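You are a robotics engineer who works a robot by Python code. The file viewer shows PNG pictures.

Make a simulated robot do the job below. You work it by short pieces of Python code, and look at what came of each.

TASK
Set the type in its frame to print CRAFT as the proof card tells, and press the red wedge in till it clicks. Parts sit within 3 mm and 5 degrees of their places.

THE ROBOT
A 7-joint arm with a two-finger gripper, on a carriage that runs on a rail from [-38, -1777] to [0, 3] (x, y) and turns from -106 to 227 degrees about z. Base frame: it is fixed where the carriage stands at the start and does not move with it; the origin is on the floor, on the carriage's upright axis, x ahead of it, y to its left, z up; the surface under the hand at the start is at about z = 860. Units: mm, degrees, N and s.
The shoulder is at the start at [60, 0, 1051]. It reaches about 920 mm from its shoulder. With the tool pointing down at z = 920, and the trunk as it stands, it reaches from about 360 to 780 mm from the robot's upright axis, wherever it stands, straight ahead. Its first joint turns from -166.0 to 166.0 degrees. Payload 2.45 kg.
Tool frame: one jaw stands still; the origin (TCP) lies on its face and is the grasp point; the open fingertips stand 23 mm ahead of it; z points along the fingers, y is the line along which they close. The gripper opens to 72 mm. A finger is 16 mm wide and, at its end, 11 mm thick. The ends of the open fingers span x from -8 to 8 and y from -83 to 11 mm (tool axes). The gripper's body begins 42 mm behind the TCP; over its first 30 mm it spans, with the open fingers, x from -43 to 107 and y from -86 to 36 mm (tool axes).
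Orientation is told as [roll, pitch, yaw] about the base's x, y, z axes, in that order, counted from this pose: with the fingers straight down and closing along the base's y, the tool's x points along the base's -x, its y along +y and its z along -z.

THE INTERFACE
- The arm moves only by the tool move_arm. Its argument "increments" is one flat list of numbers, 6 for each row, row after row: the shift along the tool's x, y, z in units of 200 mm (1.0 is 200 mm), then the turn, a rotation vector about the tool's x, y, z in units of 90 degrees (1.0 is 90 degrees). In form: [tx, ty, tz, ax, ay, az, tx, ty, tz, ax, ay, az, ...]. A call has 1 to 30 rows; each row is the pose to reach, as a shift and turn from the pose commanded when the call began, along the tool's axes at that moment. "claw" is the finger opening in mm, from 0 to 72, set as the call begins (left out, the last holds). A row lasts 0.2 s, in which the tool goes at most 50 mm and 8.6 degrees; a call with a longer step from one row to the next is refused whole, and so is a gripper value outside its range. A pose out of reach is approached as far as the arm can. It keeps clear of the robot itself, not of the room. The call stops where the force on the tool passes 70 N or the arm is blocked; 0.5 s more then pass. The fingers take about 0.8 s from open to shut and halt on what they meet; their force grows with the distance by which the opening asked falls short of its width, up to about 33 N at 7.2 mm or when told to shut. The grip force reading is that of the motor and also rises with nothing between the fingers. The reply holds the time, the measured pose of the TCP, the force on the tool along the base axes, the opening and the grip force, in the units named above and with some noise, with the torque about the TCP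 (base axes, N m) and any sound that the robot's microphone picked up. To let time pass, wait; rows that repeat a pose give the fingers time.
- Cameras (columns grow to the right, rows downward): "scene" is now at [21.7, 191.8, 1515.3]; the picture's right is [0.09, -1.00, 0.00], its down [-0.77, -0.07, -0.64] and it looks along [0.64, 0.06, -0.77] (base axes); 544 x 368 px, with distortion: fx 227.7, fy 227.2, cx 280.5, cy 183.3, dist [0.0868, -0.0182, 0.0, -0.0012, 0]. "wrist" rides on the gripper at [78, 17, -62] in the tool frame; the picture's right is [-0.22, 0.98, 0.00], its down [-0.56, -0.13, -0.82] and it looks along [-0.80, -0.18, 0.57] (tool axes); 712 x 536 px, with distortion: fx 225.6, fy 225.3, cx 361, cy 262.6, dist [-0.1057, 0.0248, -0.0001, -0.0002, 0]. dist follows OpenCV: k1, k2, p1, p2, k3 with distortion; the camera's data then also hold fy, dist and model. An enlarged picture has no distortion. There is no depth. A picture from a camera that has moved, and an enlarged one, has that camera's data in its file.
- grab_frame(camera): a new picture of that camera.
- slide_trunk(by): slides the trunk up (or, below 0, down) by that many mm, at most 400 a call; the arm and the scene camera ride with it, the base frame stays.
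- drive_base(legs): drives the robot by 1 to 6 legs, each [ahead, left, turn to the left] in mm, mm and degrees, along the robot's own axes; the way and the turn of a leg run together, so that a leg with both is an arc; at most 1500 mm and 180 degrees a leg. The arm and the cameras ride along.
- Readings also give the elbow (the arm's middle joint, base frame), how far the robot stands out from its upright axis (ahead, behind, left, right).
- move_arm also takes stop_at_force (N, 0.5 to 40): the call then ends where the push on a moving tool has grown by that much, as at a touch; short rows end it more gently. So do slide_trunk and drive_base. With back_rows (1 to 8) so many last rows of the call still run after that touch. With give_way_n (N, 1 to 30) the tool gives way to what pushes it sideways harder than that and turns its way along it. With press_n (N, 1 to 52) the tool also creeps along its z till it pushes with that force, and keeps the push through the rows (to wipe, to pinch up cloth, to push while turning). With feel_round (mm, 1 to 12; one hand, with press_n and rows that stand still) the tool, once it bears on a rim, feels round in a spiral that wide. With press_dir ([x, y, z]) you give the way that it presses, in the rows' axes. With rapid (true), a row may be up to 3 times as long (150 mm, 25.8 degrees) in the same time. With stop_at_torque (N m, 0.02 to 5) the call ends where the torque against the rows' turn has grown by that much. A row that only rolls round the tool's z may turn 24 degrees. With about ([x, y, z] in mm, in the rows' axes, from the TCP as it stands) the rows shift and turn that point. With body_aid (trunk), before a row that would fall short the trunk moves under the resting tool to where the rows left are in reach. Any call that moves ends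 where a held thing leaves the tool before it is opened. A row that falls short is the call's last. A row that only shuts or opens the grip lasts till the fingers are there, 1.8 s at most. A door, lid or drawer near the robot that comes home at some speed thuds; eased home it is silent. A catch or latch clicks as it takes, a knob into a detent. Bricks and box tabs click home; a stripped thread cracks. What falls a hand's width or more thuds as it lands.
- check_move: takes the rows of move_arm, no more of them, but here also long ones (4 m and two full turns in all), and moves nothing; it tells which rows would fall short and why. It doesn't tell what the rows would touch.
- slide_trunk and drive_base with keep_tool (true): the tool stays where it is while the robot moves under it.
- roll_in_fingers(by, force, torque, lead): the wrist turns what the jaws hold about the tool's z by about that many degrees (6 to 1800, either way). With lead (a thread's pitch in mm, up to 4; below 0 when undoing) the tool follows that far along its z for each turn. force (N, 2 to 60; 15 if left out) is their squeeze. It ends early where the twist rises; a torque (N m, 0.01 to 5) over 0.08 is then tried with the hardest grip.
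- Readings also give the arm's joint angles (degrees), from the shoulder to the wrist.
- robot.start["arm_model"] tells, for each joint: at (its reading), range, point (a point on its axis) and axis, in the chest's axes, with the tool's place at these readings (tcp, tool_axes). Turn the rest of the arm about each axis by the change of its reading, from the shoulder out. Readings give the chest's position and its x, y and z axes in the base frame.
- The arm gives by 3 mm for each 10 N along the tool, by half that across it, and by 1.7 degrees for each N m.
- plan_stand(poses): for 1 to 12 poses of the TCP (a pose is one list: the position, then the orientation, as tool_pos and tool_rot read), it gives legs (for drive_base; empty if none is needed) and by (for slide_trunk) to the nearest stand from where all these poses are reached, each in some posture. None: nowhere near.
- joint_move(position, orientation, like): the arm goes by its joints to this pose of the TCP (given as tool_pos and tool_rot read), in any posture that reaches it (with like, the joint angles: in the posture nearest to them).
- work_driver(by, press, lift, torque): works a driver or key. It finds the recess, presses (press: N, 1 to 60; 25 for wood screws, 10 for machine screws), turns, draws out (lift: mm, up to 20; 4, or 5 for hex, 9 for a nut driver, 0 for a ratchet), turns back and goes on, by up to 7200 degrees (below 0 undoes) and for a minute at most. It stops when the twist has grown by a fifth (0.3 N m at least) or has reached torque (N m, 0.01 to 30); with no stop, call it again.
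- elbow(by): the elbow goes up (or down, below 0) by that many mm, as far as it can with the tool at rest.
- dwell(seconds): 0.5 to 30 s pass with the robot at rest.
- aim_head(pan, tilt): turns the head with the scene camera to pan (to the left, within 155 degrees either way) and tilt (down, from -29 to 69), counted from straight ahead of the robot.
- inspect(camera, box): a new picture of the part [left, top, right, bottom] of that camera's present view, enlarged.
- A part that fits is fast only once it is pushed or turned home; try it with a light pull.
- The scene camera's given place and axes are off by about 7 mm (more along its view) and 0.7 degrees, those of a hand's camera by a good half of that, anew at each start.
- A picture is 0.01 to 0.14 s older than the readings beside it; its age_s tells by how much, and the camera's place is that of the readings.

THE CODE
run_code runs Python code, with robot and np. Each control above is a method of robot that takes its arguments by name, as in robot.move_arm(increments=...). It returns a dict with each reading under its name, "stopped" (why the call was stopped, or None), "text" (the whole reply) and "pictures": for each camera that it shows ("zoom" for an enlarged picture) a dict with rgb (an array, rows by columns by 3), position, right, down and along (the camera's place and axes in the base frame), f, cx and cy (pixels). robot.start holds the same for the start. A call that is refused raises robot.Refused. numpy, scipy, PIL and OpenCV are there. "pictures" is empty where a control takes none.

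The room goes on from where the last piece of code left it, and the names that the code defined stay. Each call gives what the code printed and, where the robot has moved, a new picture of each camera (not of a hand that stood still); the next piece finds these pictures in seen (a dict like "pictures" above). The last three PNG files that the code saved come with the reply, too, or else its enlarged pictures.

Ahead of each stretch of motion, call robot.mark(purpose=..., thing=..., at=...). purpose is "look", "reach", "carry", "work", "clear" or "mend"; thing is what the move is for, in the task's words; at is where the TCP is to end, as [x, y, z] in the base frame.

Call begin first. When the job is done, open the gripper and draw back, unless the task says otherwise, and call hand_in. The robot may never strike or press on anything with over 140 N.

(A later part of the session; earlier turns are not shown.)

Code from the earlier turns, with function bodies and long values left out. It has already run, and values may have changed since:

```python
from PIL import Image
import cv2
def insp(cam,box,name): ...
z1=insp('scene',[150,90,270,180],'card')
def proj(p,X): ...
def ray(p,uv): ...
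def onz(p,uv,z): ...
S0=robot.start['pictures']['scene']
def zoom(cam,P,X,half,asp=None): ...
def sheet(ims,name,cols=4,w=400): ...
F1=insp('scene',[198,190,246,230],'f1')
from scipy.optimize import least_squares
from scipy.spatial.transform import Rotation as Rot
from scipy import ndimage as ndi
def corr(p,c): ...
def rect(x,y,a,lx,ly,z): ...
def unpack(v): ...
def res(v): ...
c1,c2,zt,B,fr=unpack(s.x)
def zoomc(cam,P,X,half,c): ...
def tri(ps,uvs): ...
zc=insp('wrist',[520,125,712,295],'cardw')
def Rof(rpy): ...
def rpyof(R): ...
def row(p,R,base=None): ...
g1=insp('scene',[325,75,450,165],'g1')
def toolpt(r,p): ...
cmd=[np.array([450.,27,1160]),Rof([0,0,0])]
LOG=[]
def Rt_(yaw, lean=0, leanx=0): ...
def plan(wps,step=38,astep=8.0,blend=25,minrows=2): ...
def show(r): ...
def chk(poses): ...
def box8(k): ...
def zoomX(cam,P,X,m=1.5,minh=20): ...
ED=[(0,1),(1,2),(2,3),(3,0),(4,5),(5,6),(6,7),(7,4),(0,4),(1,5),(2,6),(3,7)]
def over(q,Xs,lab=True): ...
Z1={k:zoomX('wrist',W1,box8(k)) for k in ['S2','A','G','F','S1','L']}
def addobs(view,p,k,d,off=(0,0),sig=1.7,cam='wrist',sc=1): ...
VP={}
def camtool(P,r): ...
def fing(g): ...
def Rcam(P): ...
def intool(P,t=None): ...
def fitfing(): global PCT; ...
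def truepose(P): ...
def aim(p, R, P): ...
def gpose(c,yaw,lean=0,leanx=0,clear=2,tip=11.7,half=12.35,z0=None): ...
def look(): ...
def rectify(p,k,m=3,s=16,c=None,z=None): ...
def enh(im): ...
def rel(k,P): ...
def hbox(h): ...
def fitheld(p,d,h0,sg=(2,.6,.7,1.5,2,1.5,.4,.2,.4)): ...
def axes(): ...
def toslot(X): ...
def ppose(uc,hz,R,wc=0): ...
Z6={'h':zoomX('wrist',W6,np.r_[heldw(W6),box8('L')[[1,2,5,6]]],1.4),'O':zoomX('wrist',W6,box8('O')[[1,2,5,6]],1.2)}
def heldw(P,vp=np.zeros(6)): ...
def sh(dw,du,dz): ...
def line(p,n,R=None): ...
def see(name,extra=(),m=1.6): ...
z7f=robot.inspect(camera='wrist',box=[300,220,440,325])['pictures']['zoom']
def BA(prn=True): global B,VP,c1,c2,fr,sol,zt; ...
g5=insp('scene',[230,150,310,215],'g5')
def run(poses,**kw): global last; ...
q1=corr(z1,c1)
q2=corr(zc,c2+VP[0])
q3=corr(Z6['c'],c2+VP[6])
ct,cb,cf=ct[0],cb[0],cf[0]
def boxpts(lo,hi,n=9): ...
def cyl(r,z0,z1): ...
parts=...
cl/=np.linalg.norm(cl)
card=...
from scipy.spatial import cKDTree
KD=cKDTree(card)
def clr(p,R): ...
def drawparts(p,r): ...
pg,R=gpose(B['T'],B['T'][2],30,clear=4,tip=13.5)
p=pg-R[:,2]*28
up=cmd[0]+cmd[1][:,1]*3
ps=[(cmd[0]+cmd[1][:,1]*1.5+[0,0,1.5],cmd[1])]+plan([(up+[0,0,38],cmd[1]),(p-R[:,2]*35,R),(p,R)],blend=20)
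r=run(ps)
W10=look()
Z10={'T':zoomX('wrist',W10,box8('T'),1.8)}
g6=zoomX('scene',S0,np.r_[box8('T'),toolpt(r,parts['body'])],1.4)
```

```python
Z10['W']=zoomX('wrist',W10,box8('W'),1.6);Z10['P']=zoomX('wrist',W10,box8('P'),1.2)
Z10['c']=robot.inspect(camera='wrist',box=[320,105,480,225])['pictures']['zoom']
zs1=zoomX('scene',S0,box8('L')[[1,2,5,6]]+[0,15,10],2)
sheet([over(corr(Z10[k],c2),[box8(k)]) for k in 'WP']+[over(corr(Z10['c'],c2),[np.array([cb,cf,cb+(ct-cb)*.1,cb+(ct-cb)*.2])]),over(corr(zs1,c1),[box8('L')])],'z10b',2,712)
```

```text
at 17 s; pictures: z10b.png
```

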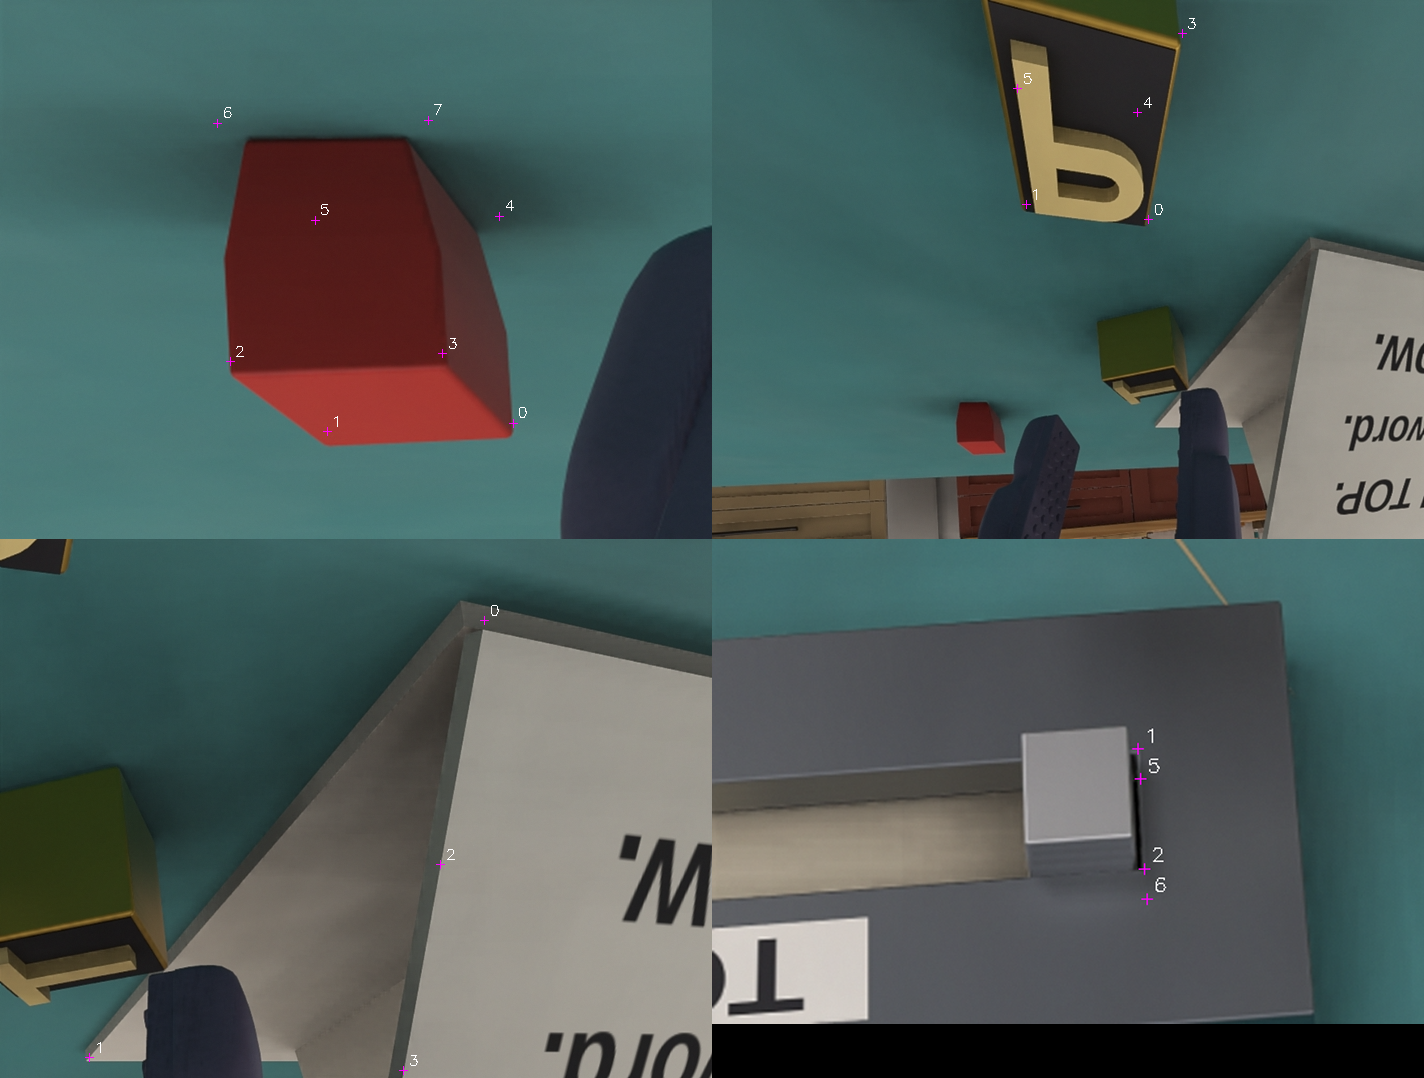

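```python
addobs(10,Z10['T'],'T',{0:(498,400),2:(232,373),3:(455,329),6:(216,193),7:(437,141),4:(482,238)})
addobs(10,Z10['W'],'W',{0:(515,437),1:(328,447),2:(230,373),3:(445,365)},sig=2.5)
addobs(10,Z10['P'],'P',{0:(1148,226),1:(1023,211),3:(1181,46)},(712,0))
BA(False);fitfing()
def tpose(P,vp):
    q=corr(P,c2+vp);t=intool(P);R=Rcam(q)@Rcam(t).T;return q['position']-R@t['position'],R
pt,Rtt=tpose(W10,VP[10]);print(pt,pt-cmd[0],B['T'],B['W'])
pg,R=gpose(B['T'],B['T'][2],30,clear=2,tip=13.7)
p=cmd[0]+pg-pt;R=cmd[1]
print(clr(pg,R))
ps=plan([(p-R[:,2]*5+R[:,1]*1,R),(p,R)],step=6,blend=3);print(len(ps))
r=run(ps,stop_at_force=4);W11=look();rel('T',W11)
Z11={'T':zoomX('wrist',W11,box8('T'),1.8)}
Image.fromarray(over(corr(Z11['T'],c2),[box8('T')])).save('z11.png')
```

```text
rms 0.67 c2 [ 2.24  0.31 -2.83 -0.52 -0.1   0.08] zt 858.66 
frame [445.87 358.62   9.82  94.51 230.9   17.67 446.12 358.7   27.36 172.44]
[ 75.47  17.38 -61.6    0.31   7.52] [-0.05 -0.54 -0.37  0.14 -0.14 -1.5   0.08  1.5   1.41  2.79 -0.84  0.13  0.13 -0.22 -0.46]
[636.87 342.86 915.91] [-0.54 -2.11  0.22] [667.59 342.67  29.76  20.72  25.05  20.58] [753.61 274.94   4.2   24.95  15.7   19.87]
({'fing': 13.4, 'body': 18.8, 'back': 9.1, 'disc': 38.0, 'cam': 76.3, 'wrist': 58.3}, 'camz', np.float64(21.2))
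7
t 18.5 pos [652.9, 351.5, 892.9] rot [-0.1, -30.0, 29.7] F [1.1, -0.2, 0.4] T [0.0, 0.02, -0.02] gap 37.8 0.1 stop None | cmd [651.02 351.52 892.06] [  0.   -30.    29.56] q [-37.8, 54.1, -11.6, 83.6, 26.4, 16.9, -28.4]
    ["joints allow a turn about the tool's z of: [240.0, -220.0]"]
derived [650.   349.16 892.68] [ -0.23 -29.96  29.73]
T in tool: x -12.7 5.2 y -26.8 -1.7 top z 17.7
at 18 s; pictures: scene, wrist, z11.png
```

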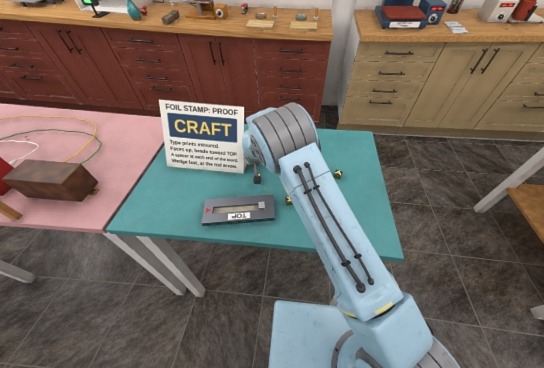

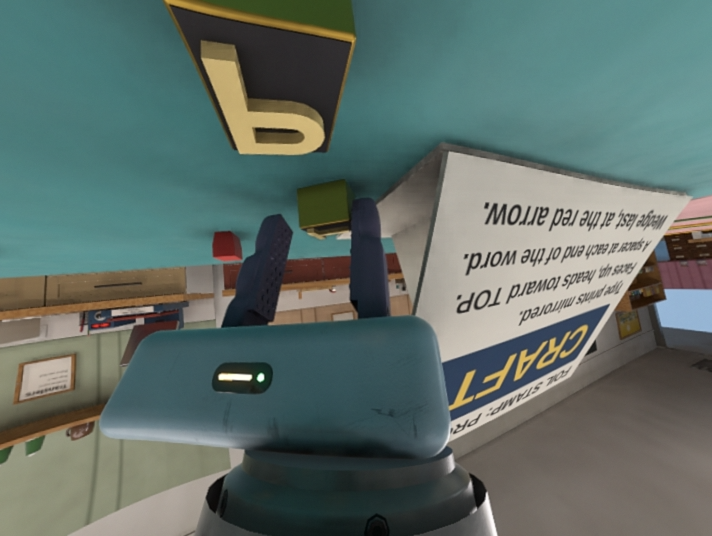

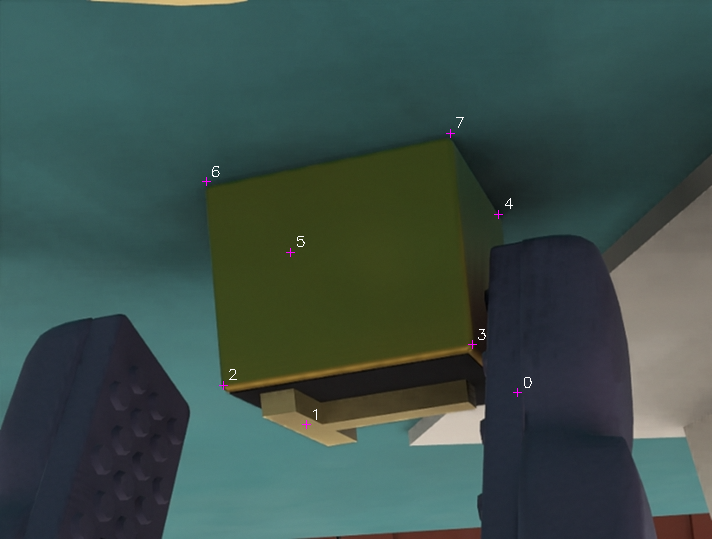

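```python
r=run([(cmd[0],cmd[1])],claw=14);W12=look()
Z12={'T':zoomX('wrist',W12,box8('T'),1.8)}
Image.fromarray(over(corr(Z12['T'],c2),[box8('T')])).save('z12.png')
```

```text
t 19.2 pos [652.9, 351.3, 892.8] rot [-0.1, -30.0, 29.7] F [0.3, -0.2, 0.2] T [0.0, 0.0, 0.02] gap 24.2 32.9 stop None | cmd [651.02 351.52 892.06] [  0.   -30.    29.56] q [-37.7, 54.1, -11.5, 83.6, 26.4, 16.9, -28.4]
    ['mean force: [0.43, -0.01, -0.24]', "joints allow a turn about the tool's z of: [240.0, -220.0]"]
derived [650.   349.04 892.58] [ -0.22 -29.96  29.71]
at 19 s; pictures: scene, wrist, z12.png
```

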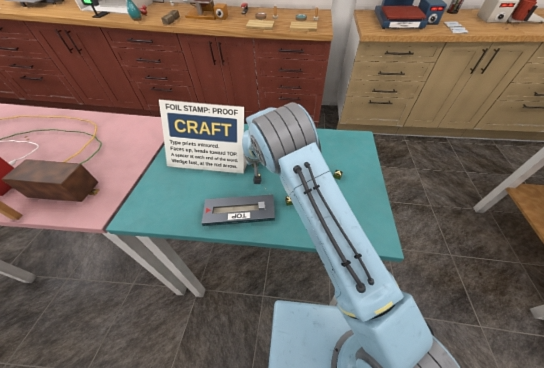

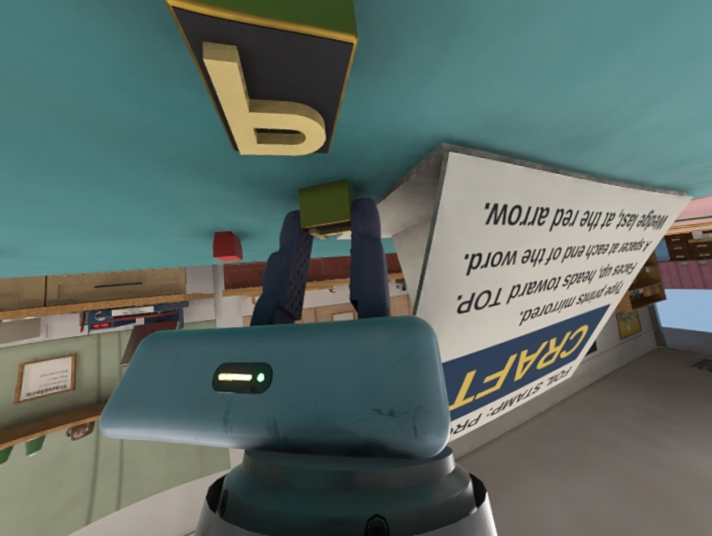

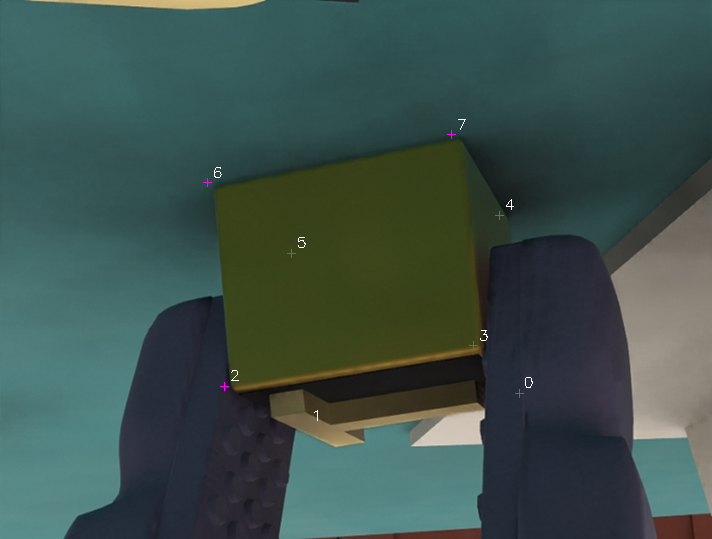

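```python
def h0for(k,P,lean,wx):
    p_,R_=truepose(P);c=R_.T@(np.r_[B[k][:2],zt]-p_);return [c[0],-12.8,c[2],0,lean,0,wx,25,B[k][5]]
H=fitheld(Z12['T'],{1:(232,392),2:(482,350),5:(214,187),6:(461,136),7:(509,219)},h0for('T',W12,30,20.6),sg=(1,.6,1,1,.7,1,.4,.2,.4))
q=corr(zs1,c1);uv=(np.array([(1021,733),(1127,727),(1132,835),(1026,843)])-[712,539])*544/712
for h in (9.7,11): print(toslot(onz(q,uv,zt+fr[5]+h)))
p,R=ppose(-65.3+10.3+3,19,Rt_(fr[2]-90,30))
ps=plan([(cmd[0]-cmd[1][:,2]*50+[0,0,10],cmd[1]),(p+[0,6,20],R),(p,R)],blend=20);print(len(ps),chk(ps),min(min(clr(*x)[0].values()) for x in ps))
assert 'every row' in chk(ps)
robot.mark(purpose='carry',thing='type T',at=[float(p[0]),float(p[1]-2),float(p[2]-28)])
r=run(ps)
W13,z13=see('z13',m=2.6)
```

```text
held [  6.48 -13.08  34.48  -0.19  29.64  -0.54  20.79  25.07  20.64] res [-0.1  -0.24  0.56  0.13  0.36 -0.25 -0.57  0.48 -0.17 -0.32  0.05 -0.46 -1.02 -0.19 -0.52 -0.54  0.48  0.36  0.14]
[[ 12.31 -64.69   9.7 ]
 [ 11.97 -84.63   9.7 ]
 [-12.58 -84.54   9.7 ]
 [-12.66 -65.01   9.7 ]]
[[ 11.37 -64.77  11.  ]
 [ 11.03 -84.66  11.  ]
 [-13.47 -84.57  11.  ]
 [-13.55 -65.08  11.  ]]
18 every row is in reach 13.2
t 23.2 pos [466.7, 320.8, 927.9] rot [0.0, -29.8, -80.0] F [0.1, -0.4, -1.0] T [0.0, -0.03, 0.0] gap 24.2 33.2 stop None | cmd [465.89 321.15 928.42] [  0.   -30.   -80.18] q [-84.6, 73.0, -74.6, 91.4, 17.4, 84.2, 62.8]
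    ["joints allow a turn about the tool's z of: [180.0, -300.0]"]
derived [466.24 322.83 927.62] [ -0.09 -29.82 -80.02]
held bottom centre [  0.61 -50.32  18.18] u -60.87 -39.78 top centre [  0.62 -50.26  38.81] yaw 0.68
at 23 s; pictures: scene, wrist, z13.png
```

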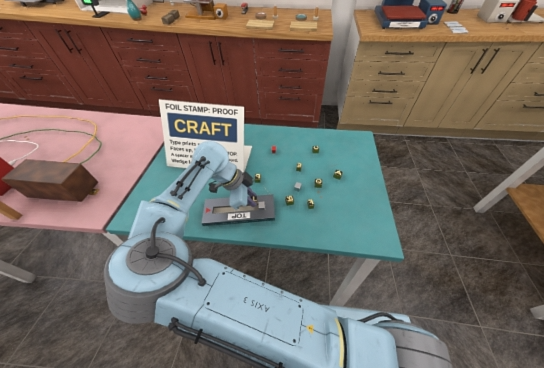

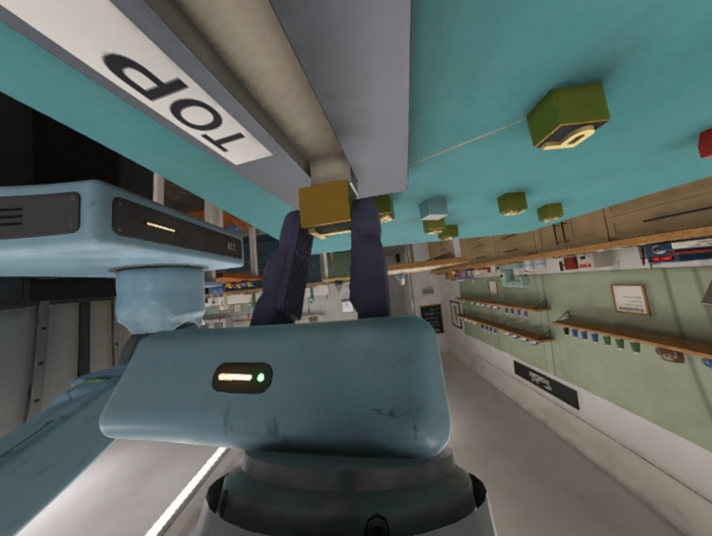

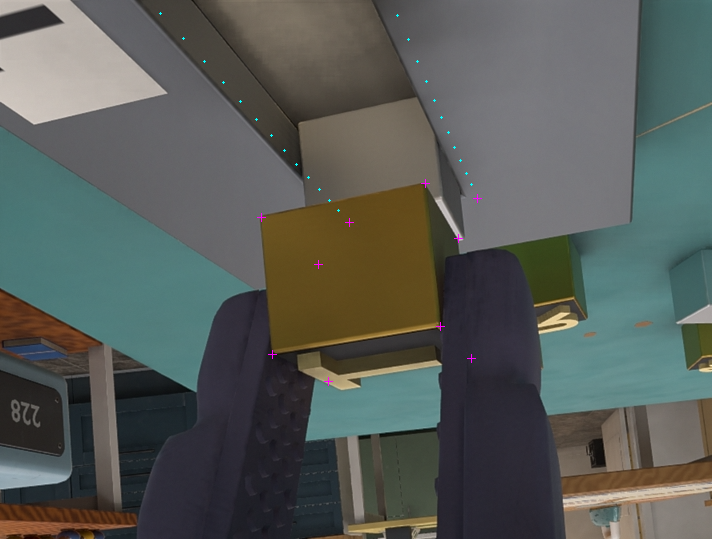

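```python
ztop=lambda: zt+fr[5]
def fromslot(S):
    w,u,o=axes();return o+np.atleast_2d(S)@np.array([w,u,[0,0,1]])
print('label',toslot(onz(corr(F1,c1),[(326,221),(526,206),(526,260),(321,275)],ztop())))
print(toslot(onz(corr(Z6['far'],c2+VP[6]),np.array([(1980,40),(1995,294),(1878,308)])-[1424,0],ztop())))
print(toslot(onz(corr(z7f,c2+VP[7]),np.array([(1286,71),(1297,325),(1176,338)])-[712,0],ztop())))
print(toslot(onz(corr(Z1['L'],c2+VP[1]),np.array([(1871,787),(2011,739),(2131,807),(1996,848)])-[1424,539],ztop())))
print('arrow',toslot(onz(corr(F1,c1),[(127,163),(175,185),(119,215)],ztop())))
zc2=robot.inspect(camera='scene',box=[150,90,270,180])['pictures']['zoom']
zs2=zoomX('scene',S0,np.r_[box8('L')[[1,2,5,6]],heldw(W13)],1.8)
sheet([(zc2['rgb']/2+z1['rgb']/2).astype('u1'),over(corr(zs2,c1),[box8('L')[:4],heldw(W13)],False)],'chk',2,712)
```

```text
label [[-19.87  35.08   0.  ]
 [-19.7  -35.07   0.  ]
 [-41.97 -35.07   0.  ]
 [-41.87  35.47   0.  ]]
[[-42.06 -34.56   0.  ]
 [-41.91  35.34   0.  ]
 [-19.92  35.66   0.  ]]
[[-42.18 -34.45   0.  ]
 [-42.09  35.87   0.  ]
 [-20.03  35.83   0.  ]]
[[-20.02 -33.53   0.  ]
 [-42.01 -33.66   0.  ]
 [-42.1   36.81   0.  ]
 [-19.81  37.88   0.  ]]
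arrow [[ 11.09 107.85   0.  ]
 [  0.04  89.65   0.  ]
 [-11.03 107.99   0.  ]]
at 23 s; pictures: chk.png
```

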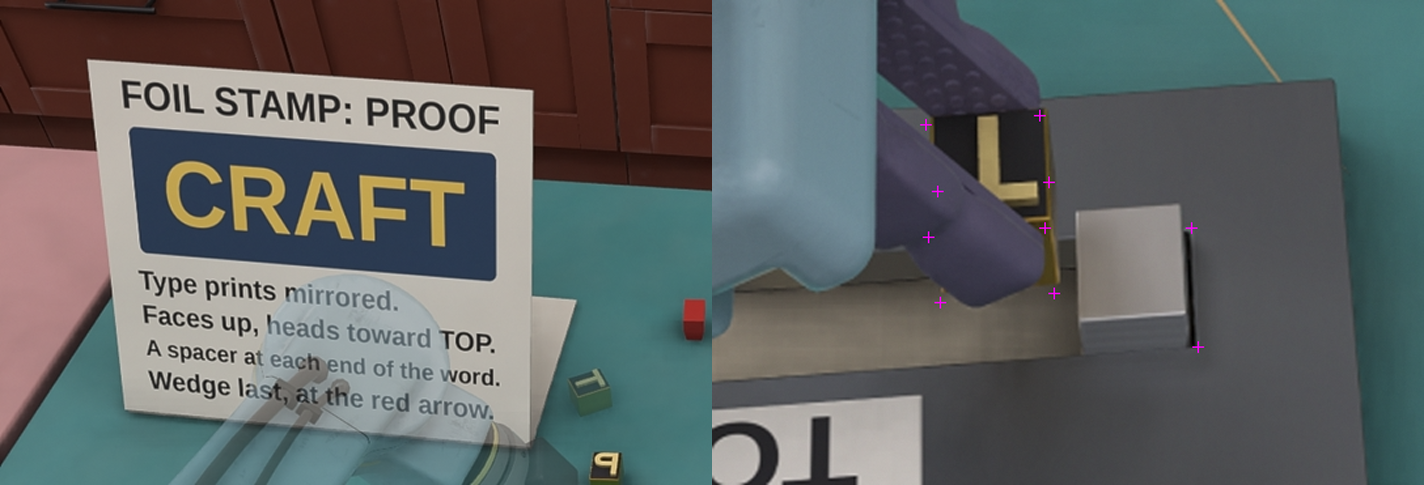

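```python
from scipy.spatial import ConvexHull
PL={'S2':(-74.75,19.6,9.8)} # placed: u centre, width, top height
def pbox(k,grow=0):
    u,wd,h=PL[k];return fromslot([[a*(12.5+grow),u+b*(wd/2+grow),z] for z in(h+3*grow,0) for a,b in((1,1),(1,-1),(-1,-1),(-1,1))])
def segs():
    a,b=fr[3]/2,fr[4]/2;sw=fr[8]/2-.3
    L=[(-20,35,.25),(-20,-35,.25),(-42,-35,.25),(-42,35,.25)];A=[(11,107.7,.25),(0,89.6,.25),(-11,107.7,.25)]
    O=toslot(box8('O')[:4])
    return [(L[i],L[(i+1)%4],1.) for i in range(4)]+[(A[i],A[(i+1)%3],.5) for i in range(3)]+[(O[i],O[(i+1)%4],.7) for i in range(4)]+[((s*sw,-86,-.3),(s*sw,86,-.3),.5) for s in(-1,1)]
def c8(lo,hi): return boxpts(lo,hi,2)
def locate(P,gap,held=True,name=None,boxes=([0,0,360,270],[250,0,610,270],[200,90,520,330]),vp0=None):
    zs=[robot.inspect(camera='wrist',box=b)['pictures']['zoom'] for b in boxes]
    X=[];D=[];Wt=[]
    for a,b,wt in segs():
        a,b=fromslot([a,b]);L=np.linalg.norm(b-a);n=int(L/2.)
        for t in np.linspace(2/L,1-2/L,n): X.append(a+(b-a)*t);D.append((b-a)/L);Wt.append(wt)
    X,D,Wt=map(np.array,(X,D,Wt));vp=np.zeros(6) if vp0 is None else vp0
    ims=[ndi.gaussian_filter(z['rgb'].astype(float),(1,1,0)) for z in zs]
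    for rng in (3,1.5,.8):
        C=[]
        for z,im in zip(zs,ims):
            q=corr(z,c2+vp);t=intool(z);m=np.zeros(im.shape[:2],'u1')
            occ=[(t,c8([-9,-1,-42],[9,15,24])),(t,c8([-9,-gap-15,-42],[9,-gap+1,24])),(t,c8([-23,-86,-75],[23,36,-42]))]+([(t,hbox(np.r_[H[:8],H[8]+3]))] if held else [])+[(q,pbox(k,1)) for k in PL]
            for cam,V in occ:
                if ((V-cam['position'])@cam['along']).min()>1: cv2.fillConvexPoly(m,cv2.convexHull(np.clip(proj(cam,V),-2e4,2e4).astype('i4')),1)
            m=cv2.dilate(m,np.ones((7,7),'u1'))
            dep=(X-q['position'])@q['along'];uv=proj(q,X);d=proj(q,X+D*.1)-uv;d/=np.linalg.norm(d,axis=1,keepdims=True);nn=d[:,::-1]*[1,-1]
            idx=[];F=[];N=[];SC=[]
            for i in np.where((dep>8)&(uv>5).all(1)&(uv<[706,533]).all(1))[0]:
                sc=z['f']/dep[i];s_=np.arange(-max(rng*sc,3),max(rng*sc,3),.5);pp=uv[i]+s_[:,None]*nn[i]
                if (pp<1).any() or (pp>[710,537]).any() or m[pp[:,1].astype(int),pp[:,0].astype(int)].any(): continue
                pr=np.stack([ndi.map_coordinates(im[...,c],pp[:,::-1].T,order=1) for c in range(3)],1)
                g=np.linalg.norm(ndi.gaussian_filter1d(pr,1.5,axis=0,order=1,mode='nearest'),axis=1)*2;j=g.argmax()
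                if g[j]<3.5 or j<2 or j>len(g)-3: continue
                idx.append(i);F.append(pp[j]);N.append(nn[i]);SC.append(np.hypot(.2*sc,.7))
            C.append((z,np.array(idx,int),np.array(F).reshape(-1,2),np.array(N).reshape(-1,2),np.array(SC)))
        def f(v): return np.concatenate([((proj(corr(z,c2+v),X[i])-F)*N).sum(1)/sc*Wt[i] for z,i,F,N,sc in C if len(i)]+[v/[3,3,3,.25,.25,.25]]*30)
        s=least_squares(f,vp,loss='cauchy');vp=s.x
    print('vp',vp,'n',len(s.fun)-180,'med',np.median(np.abs(s.fun[:-180])).round(2),'true-cmd',tpose(P,vp)[0]-cmd[0])
    if held:
        Xh=heldw(P,vp);s=toslot(Xh);print('HELD bottom centre',s[4:].mean(0),'u',s[4:,1].min().round(2),s[4:,1].max().round(2),'top centre',s[:4].mean(0),'yaw',np.degrees(np.arctan((s[5,1]-s[6,1])/(s[5,0]-s[6,0]))).round(2))
    if name:
        o=[]
        for z,i,F,N,sc in C:
            q=corr(z,c2+vp);im=over(q,([Xh] if held else [])+[pbox(k)[:4] for k in PL],False)
            for u in proj(q,X[i]) if len(i) else []: cv2.circle(im,tuple(int(round(x)) for x in u),1,(255,0,0),-1)
            o.append(im)
        sheet([o[0],o[-1]],name,2,712)
    return vp
vp=locate(W13,24,name='loc')
```

```text
vp [ 2.27  0.05 -0.43 -0.08  0.03 -0.01] n 626 med 0.23 true-cmd [ 2.64  2.05 -0.32]
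HELD bottom centre [  2.92 -50.41  18.69] u -60.96 -39.86 top centre [  2.94 -50.31  39.33] yaw 0.7
at 23 s; pictures: loc.png
```

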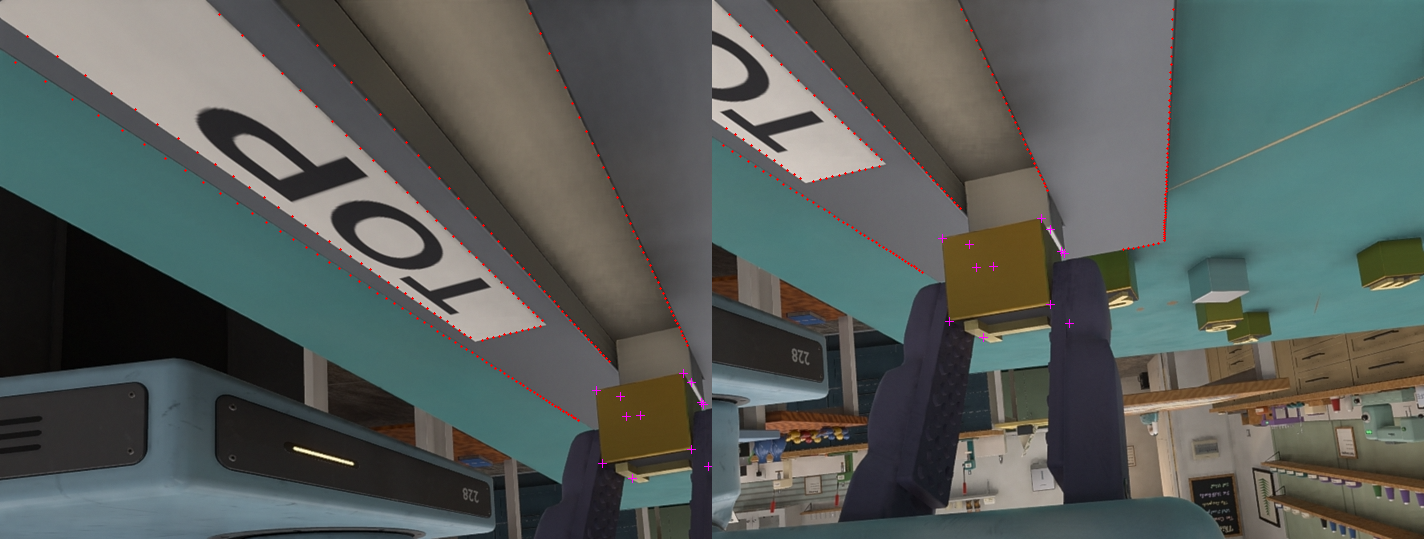

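```python
def adj(dw,du,dz,dyaw=0):
    Rz=Rot.from_euler('z',dyaw,degrees=True).as_matrix();c=cmd[1]@H[:3]
    return sh(dw,du,dz)+c-Rz@c,Rz@cmd[1]
r=run([adj(-1.6,-.5,-5,-.2),adj(-2.7,-1,-11.5,-.4),adj(-2.9,-1.2,-15.5,-.4)])
W14=look();vp=locate(W14,24,name='loc',vp0=vp)
```

```text
t 24.3 pos [463.2, 318.7, 913.2] rot [-0.1, -29.7, -80.5] F [-1.0, -0.1, -1.0] T [-0.01, -0.02, -0.01] gap 24.2 33.2 stop None | cmd [463.33 319.39 912.92] [  0.   -30.   -80.58] q [-84.6, 74.2, -73.9, 92.3, 19.2, 82.8, 63.5]
    ["joints allow a turn about the tool's z of: [180.0, -300.0]"]
derived [463.27 319.73 912.58] [ -0.07 -29.87 -80.49]
vp [ 2.95 -0.43 -0.74 -0.03  0.04 -0.01] n 602 med 0.25 true-cmd [ 3.    1.03 -0.32]
HELD bottom centre [  0.21 -52.66   3.18] u -63.12 -42.21 top centre [  0.22 -52.57  23.81] yaw 0.26
at 24 s; pictures: scene, wrist, loc.png
```

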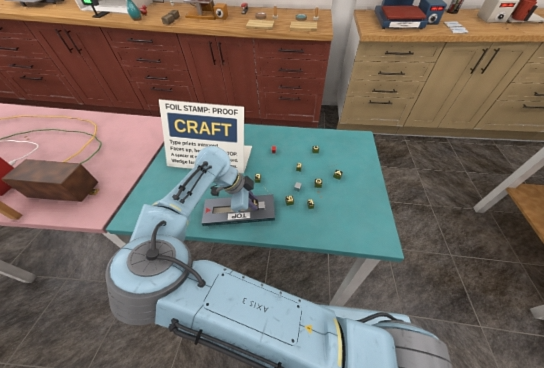

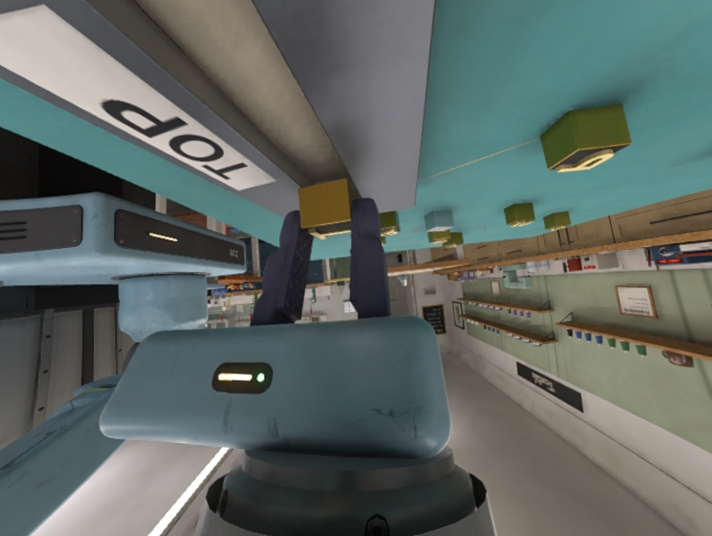

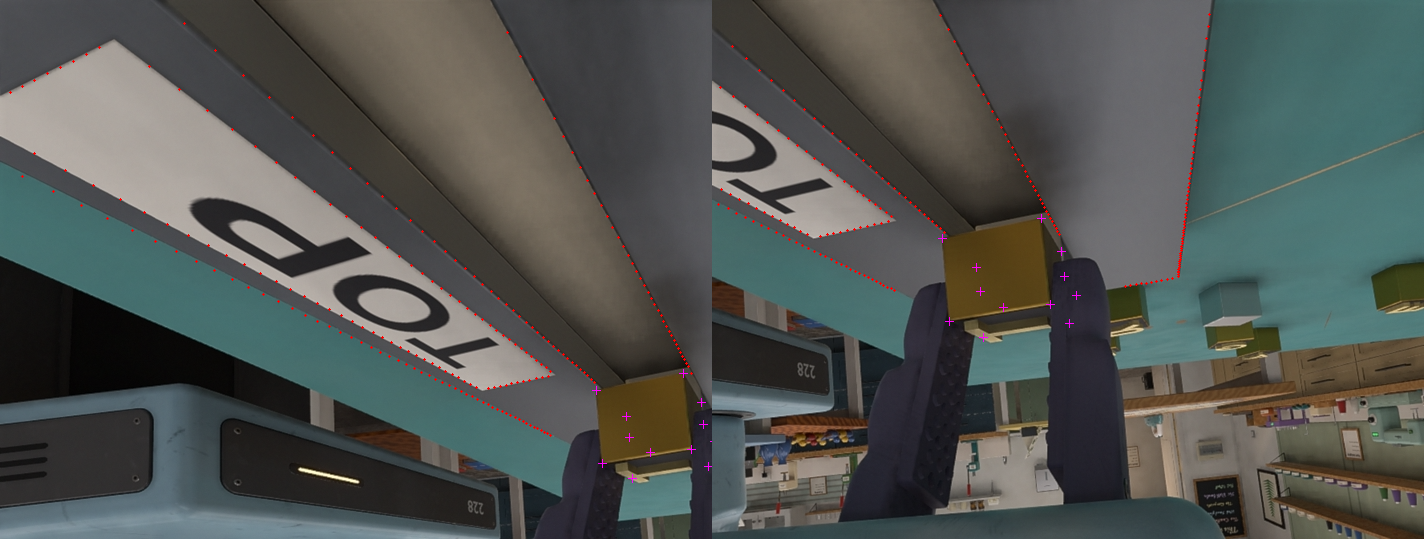

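```python
r=run([adj(-.2,-.2,-3.5),adj(-.2,-.6,-7),adj(-.2,-1,-10),adj(-.2,-1.2,-12.2)],stop_at_force=4)
W15=look();vp=locate(W15,24,vp0=vp)
def scn(name,u0,u1,X=()):
    z=zoomX('scene',S0,fromslot([[a,b,5] for a in(-20,20) for b in(u0,u1)]),1.05,minh=12)
    im=cv2.resize(over(corr(z,c1),[box8('L')[:4],*X],False),None,fx=2,fy=2,interpolation=cv2.INTER_CUBIC);Image.fromarray(im).save(name+'.png');return z
zs3=scn('sc',-95,-25,[heldw(W15,vp)[:4]])
```

```text
t 25.9 pos [463.5, 318.0, 902.2] rot [0.0, -29.7, -80.5] F [0.1, -0.4, 0.2] T [0.0, -0.03, -0.02] gap 24.2 32.9 stop stopped in row 4: the force on the tool changed by as much as was asked; the commanded pose now lies on the row's line, as far along as the tool got | cmd [463.32 318.31 902.17] [  0.   -30.   -80.58] q [-84.7, 75.7, -74.2, 92.5, 21.1, 82.4, 62.9]
    ["joints allow a turn about the tool's z of: [180.0, -300.0]", "stopped in row 4: the force on the tool changed by as much as was asked; the commanded pose now lies on the row's line, as far along as the tool got"]
derived [464.88 318.35 902.46] [  0.07 -29.81 -80.63]
vp [ 1.16 -0.98 -0.53 -0.03  0.09 -0.03] n 560 med 0.23 true-cmd [ 2.99  0.62 -0.43]
HELD bottom centre [ -0.01 -54.1   -7.72] u -64.55 -43.65 top centre [ -0.04 -54.02  12.92] yaw 0.24
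at 26 s; pictures: scene, wrist, sc.png
```

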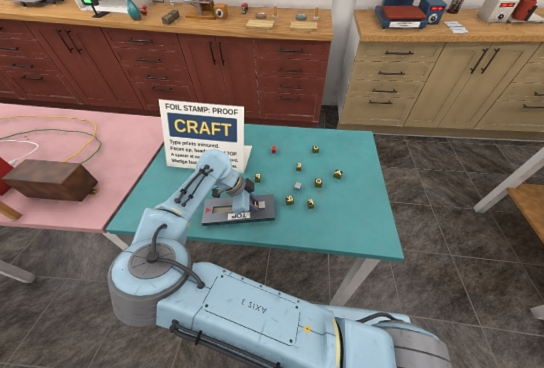

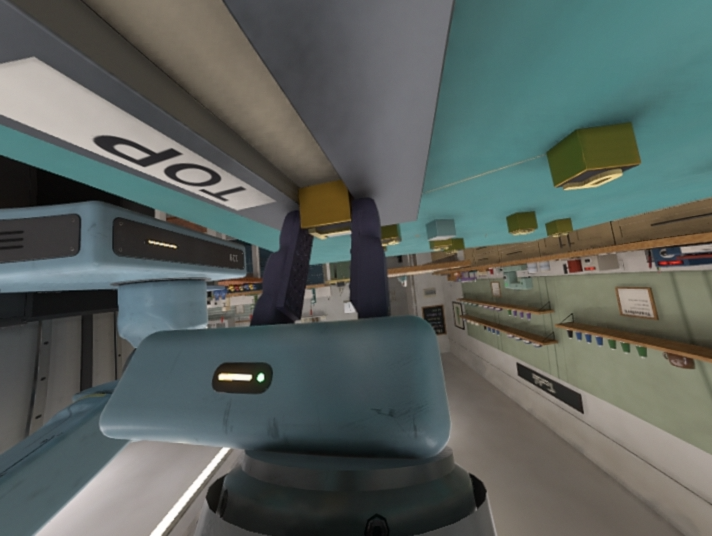

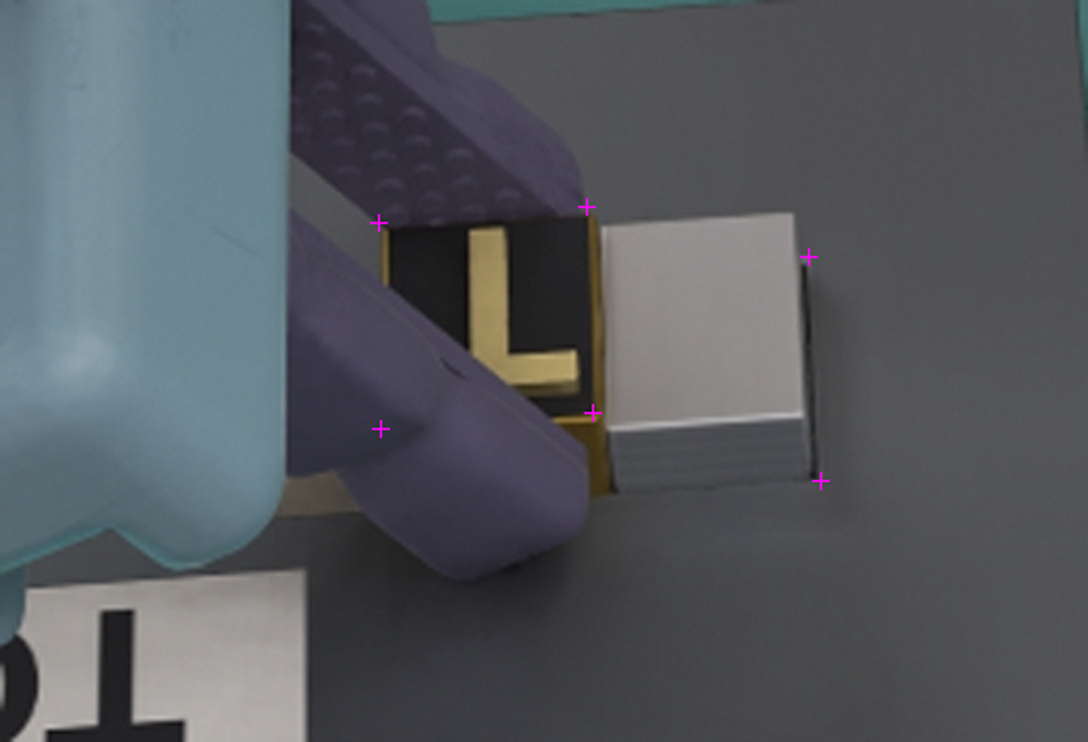

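```python
robot.mark(purpose='clear',thing='type T',at=[*map(float,cmd[0]+[0,0,35])])
r=run([(cmd[0],cmd[1])],claw=38)
def goto_pick(k,yaw,lean=0,leanx=0,bias=(0,0,0),thing=None,tip=36,astep=8,dry=False):
    pg,R=gpose(B[k],yaw,lean,leanx,clear=5,tip=tip);p=pg-bias
    y=cmd[1][:,1]
    ps=[(cmd[0]+y*1.5+[0,0,1.5],cmd[1])]+plan([(cmd[0]+y*3+[0,0,38],cmd[1]),(p+[0,0,22],R),(p,R)],blend=20,astep=astep)
    t=chk(ps);print(len(ps),t,min(min(clr(*x)[0].values()) for x in ps));assert 'every row' in t
    if dry: return
    robot.mark(purpose='reach',thing=thing or 'type '+k,at=[float(pg[0]),float(pg[1]),float(pg[2]-tip+12)])
    run(ps);print('elbow',last['elbow'])
def seepiece(k,name,m=1.8):
    P=look();rel(k,P);z=zoomX('wrist',P,box8(k),m);Image.fromarray(over(corr(z,c2),[box8(k)])).save(name+'.png');return P,z
goto_pick('F',B['F'][2]-90,bias=(1.5,0,0))
W16,z16=seepiece('F','pc')
zs4=scn('sc',-95,-25)
```

```text
t 26.4 pos [463.9, 318.1, 902.2] rot [0.0, -29.7, -80.5] F [1.6, 0.4, 0.3] T [-0.01, -0.02, 0.04] gap 37.8 0.0 stop None | cmd [463.32 318.31 902.17] [  0.   -30.   -80.58] q [-84.6, 75.7, -74.2, 92.5, 21.1, 82.4, 62.9]
    ['mean force: [1.29, 0.18, 0.41]', "joints allow a turn about the tool's z of: [180.0, -300.0]"]
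10 every row is in reach 133.5
t 28.9 pos [503.6, 126.5, 917.3] rot [-0.2, -0.1, -74.8] F [0.0, -0.1, -0.8] T [0.01, -0.01, -0.02] gap 37.8 0.1 stop None | cmd [502.23 126.14 917.66] [  0.     0.   -74.91] q [-57.0, 52.8, -60.4, 114.6, 44.2, 61.3, 21.0]
    ["joints allow a turn about the tool's z of: [220.0, -290.0]"]
elbow [273.1, 262.7, 1281.6]
derived [502.99 126.73 918.91] [ -0.07  -0.06 -74.93]
F in tool: x -8.9 7.5 y -29.1 -4.4 top z 39.3
at 29 s; pictures: scene, wrist, pc.png, sc.png
```

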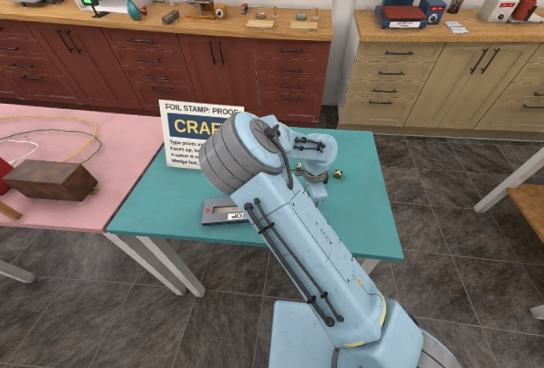

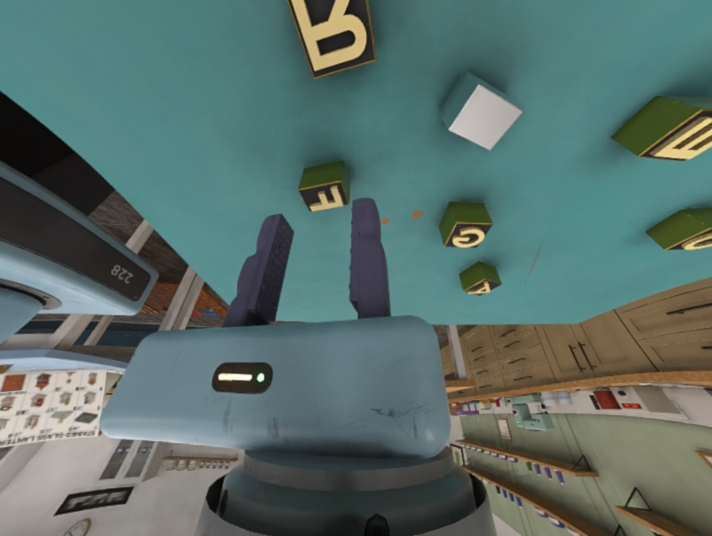

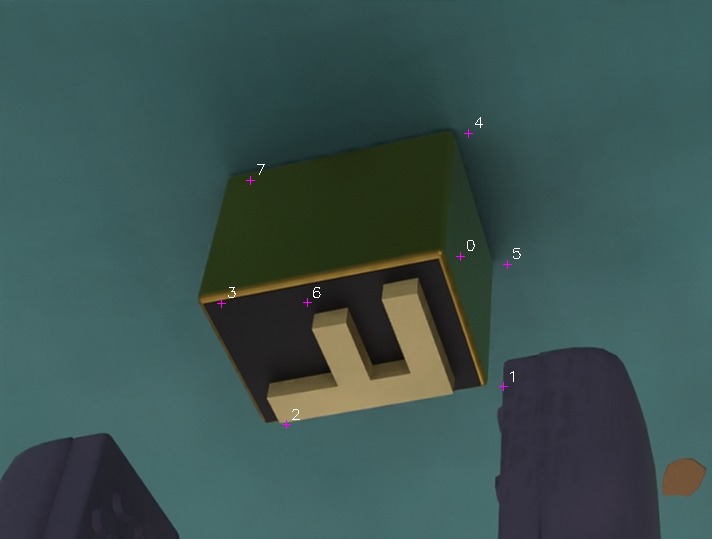

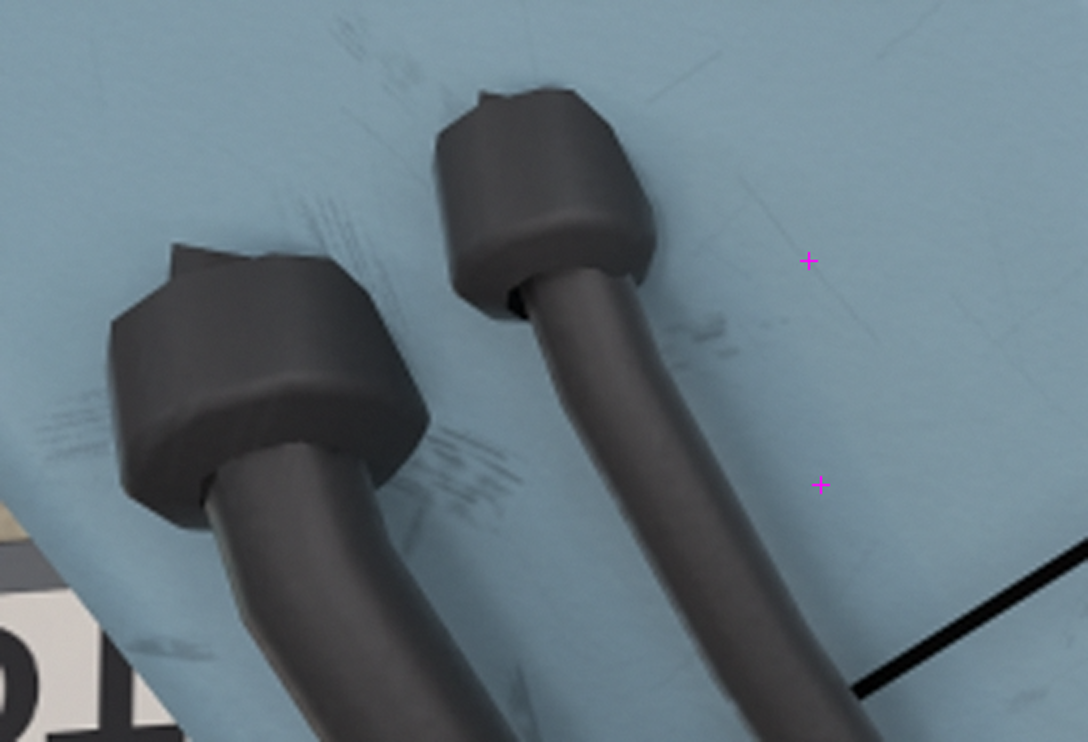

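```python
def fixview(z,k,d):
    X=box8(k)[list(d)];uv=np.array(list(d.values()),float)
    s=least_squares(lambda v:np.r_[((proj(corr(z,c2+v),X)-uv)/2).ravel(),v/[2,1.2,1.2,.1,.1,.1]],np.zeros(6));print('vp',s.x,'res',s.fun[:-6]);return s.x
def descend(k,P,z,d,yaw,lean=0,leanx=0,tip=11.5,clear=1.7):
    global vpk
    vpk=fixview(z,k,d);pt,_=tpose(P,vpk);print('true-cmd',pt-cmd[0])
    pg,R=gpose(B[k],yaw,lean,leanx,clear=clear,tip=tip,half=12.5);p=cmd[0]+pg-pt
    return run(plan([(p+[0,0,8]+R[:,1]*2,R),(p,R)],step=11,blend=4))
r=descend('F',W16,z16,{0:(440,254),1:(487,386),2:(264,424),3:(199,301),4:(453,127),7:(231,176),5:(493,260)},B['F'][2]-90)
r=run([(cmd[0],cmd[1])],claw=14)
W17,z17=seepiece('F','pc')
```

```text
vp [ 1.65 -0.44  1.88 -0.02  0.01 -0.02] res [ 0.54 -0.59 -0.29 -0.32  1.37 -0.02  0.03 -0.24 -0.84  0.62 -0.25 -0.06 -0.54  0.68]
true-cmd [ 2.47 -0.65 -0.17]
t 30.1 pos [499.1, 126.8, 893.7] rot [-0.2, -0.2, -74.8] F [-0.1, 0.0, 0.0] T [-0.03, 0.02, 0.01] gap 37.8 0.0 stop None | cmd [498.22 125.97 893.32] [  0.     0.   -74.91] q [-56.7, 55.1, -59.0, 115.7, 48.5, 59.6, 19.0]
    ["joints allow a turn about the tool's z of: [220.0, -300.0]"]
t 30.9 pos [499.1, 126.8, 893.7] rot [-0.2, -0.2, -74.8] F [1.0, -0.3, -0.1] T [0.01, -0.01, 0.0] gap 24.4 32.6 stop None | cmd [498.22 125.97 893.32] [  0.     0.   -74.91] q [-56.7, 55.1, -59.0, 115.7, 48.5, 59.6, 19.0]
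    ['mean force: [-0.1, 0.08, -0.32]', "joints allow a turn about the tool's z of: [220.0, -300.0]"]
derived [498.23 127.79 894.38] [ -0.15  -0.18 -74.93]
F in tool: x -11.2 5.2 y -24.8 -0.1 top z 14.8
at 31 s; pictures: scene, wrist, pc.png
```

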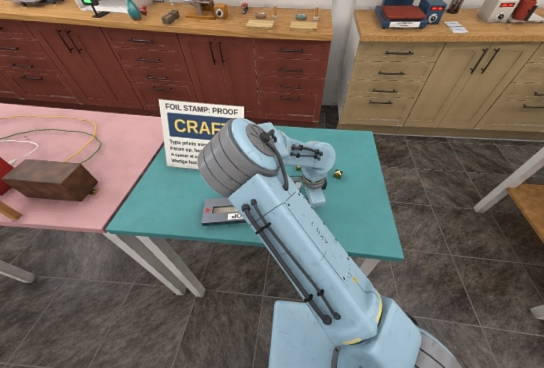

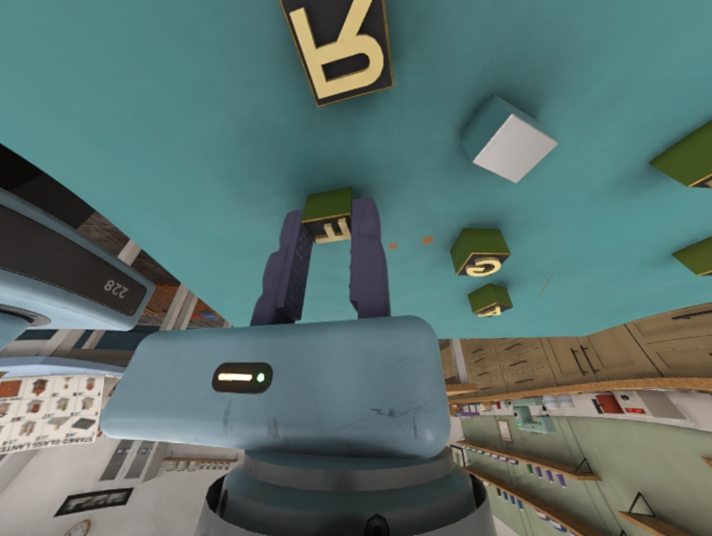

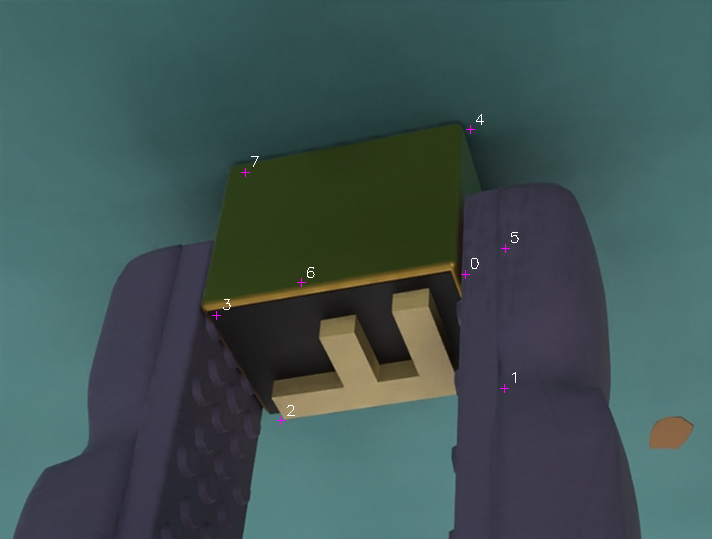

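```python
SG=(1.5,.6,.7,1,.5,1,.4,.2,.4)
H=fitheld(z17,{0:(270,416),1:(202,309),2:(453,266),5:(232,165),6:(462,120)},[-1,-12.9,34.6,0,0,0,16.6,25,20.7],sg=SG)
PL['S2']=(-75.1,19.6,10.5);PL['T']=(-54.7,20.7,12)
def carry(edge,yaw,thing,lean=0,bias=(0,0,0),gap=3.5,hz=19,astep=8,lift=48,R=None):
    p,R=ppose(edge+gap+H[6]/2,hz,Rt_(yaw,lean) if R is None else R);p=p-bias
    ps=plan([(cmd[0]+[0,0,lift],cmd[1]),(p+[0,0,20],R),(p,R)],blend=20,astep=astep)
    t=chk(ps);print(len(ps),t,min(min(clr(*x)[0].values()) for x in ps));assert 'every row' in t
    robot.mark(purpose='carry',thing=thing,at=[float(p[0]),float(p[1]-gap),float(p[2]-hz-8.5)])
    return run(ps)
try: r=carry(-44.2,fr[2]+90,'type F',astep=14)
except robot.Refused as e:
    print(e);r=carry(-44.2,fr[2]+90,'type F')
BX=([150,0,510,270],[330,130,530,280],[220,110,500,320])
W18=look();vp=locate(W18,24,name='loc',boxes=BX)
```

```text
held [ -1.2  -12.75  34.94  -0.56   0.21  -0.61  16.51  24.9   20.78] res [-0.06  0.17 -0.63 -0.18  0.76 -0.19  0.3   0.06 -0.47  0.27 -0.13  0.26  0.48 -0.56  0.42 -0.61 -0.22 -0.5   0.21]
16 every row is in reach 136.7
row 3 steps farther than a row can; nothing moved
26 every row is in reach 136.7
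t 36.5 pos [441.2, 322.9, 931.3] rot [0.2, 0.0, 99.6] F [0.1, -0.9, -1.1] T [0.0, 0.01, 0.0] gap 24.4 33.5 stop None | cmd [439.3  323.38 930.26] [ 0.    0.   99.82] q [-51.8, 38.2, -16.0, 106.2, 4.8, 44.1, -85.0]
    ["joints allow a turn about the tool's z of: [360.0, -140.0]"]
derived [441.96 318.94 931.22] [ 0.18  0.02 99.53]
vp [ 0.8   0.85 -0.32  0.04  0.02 -0.07] n 613 med 0.54 true-cmd [ 1.85 -4.21  1.78]
HELD bottom centre [  1.02 -37.01  20.74] u -45.34 -28.67 top centre [  1.28 -36.9   41.53] yaw 0.37
at 37 s; pictures: scene, wrist, loc.png
```

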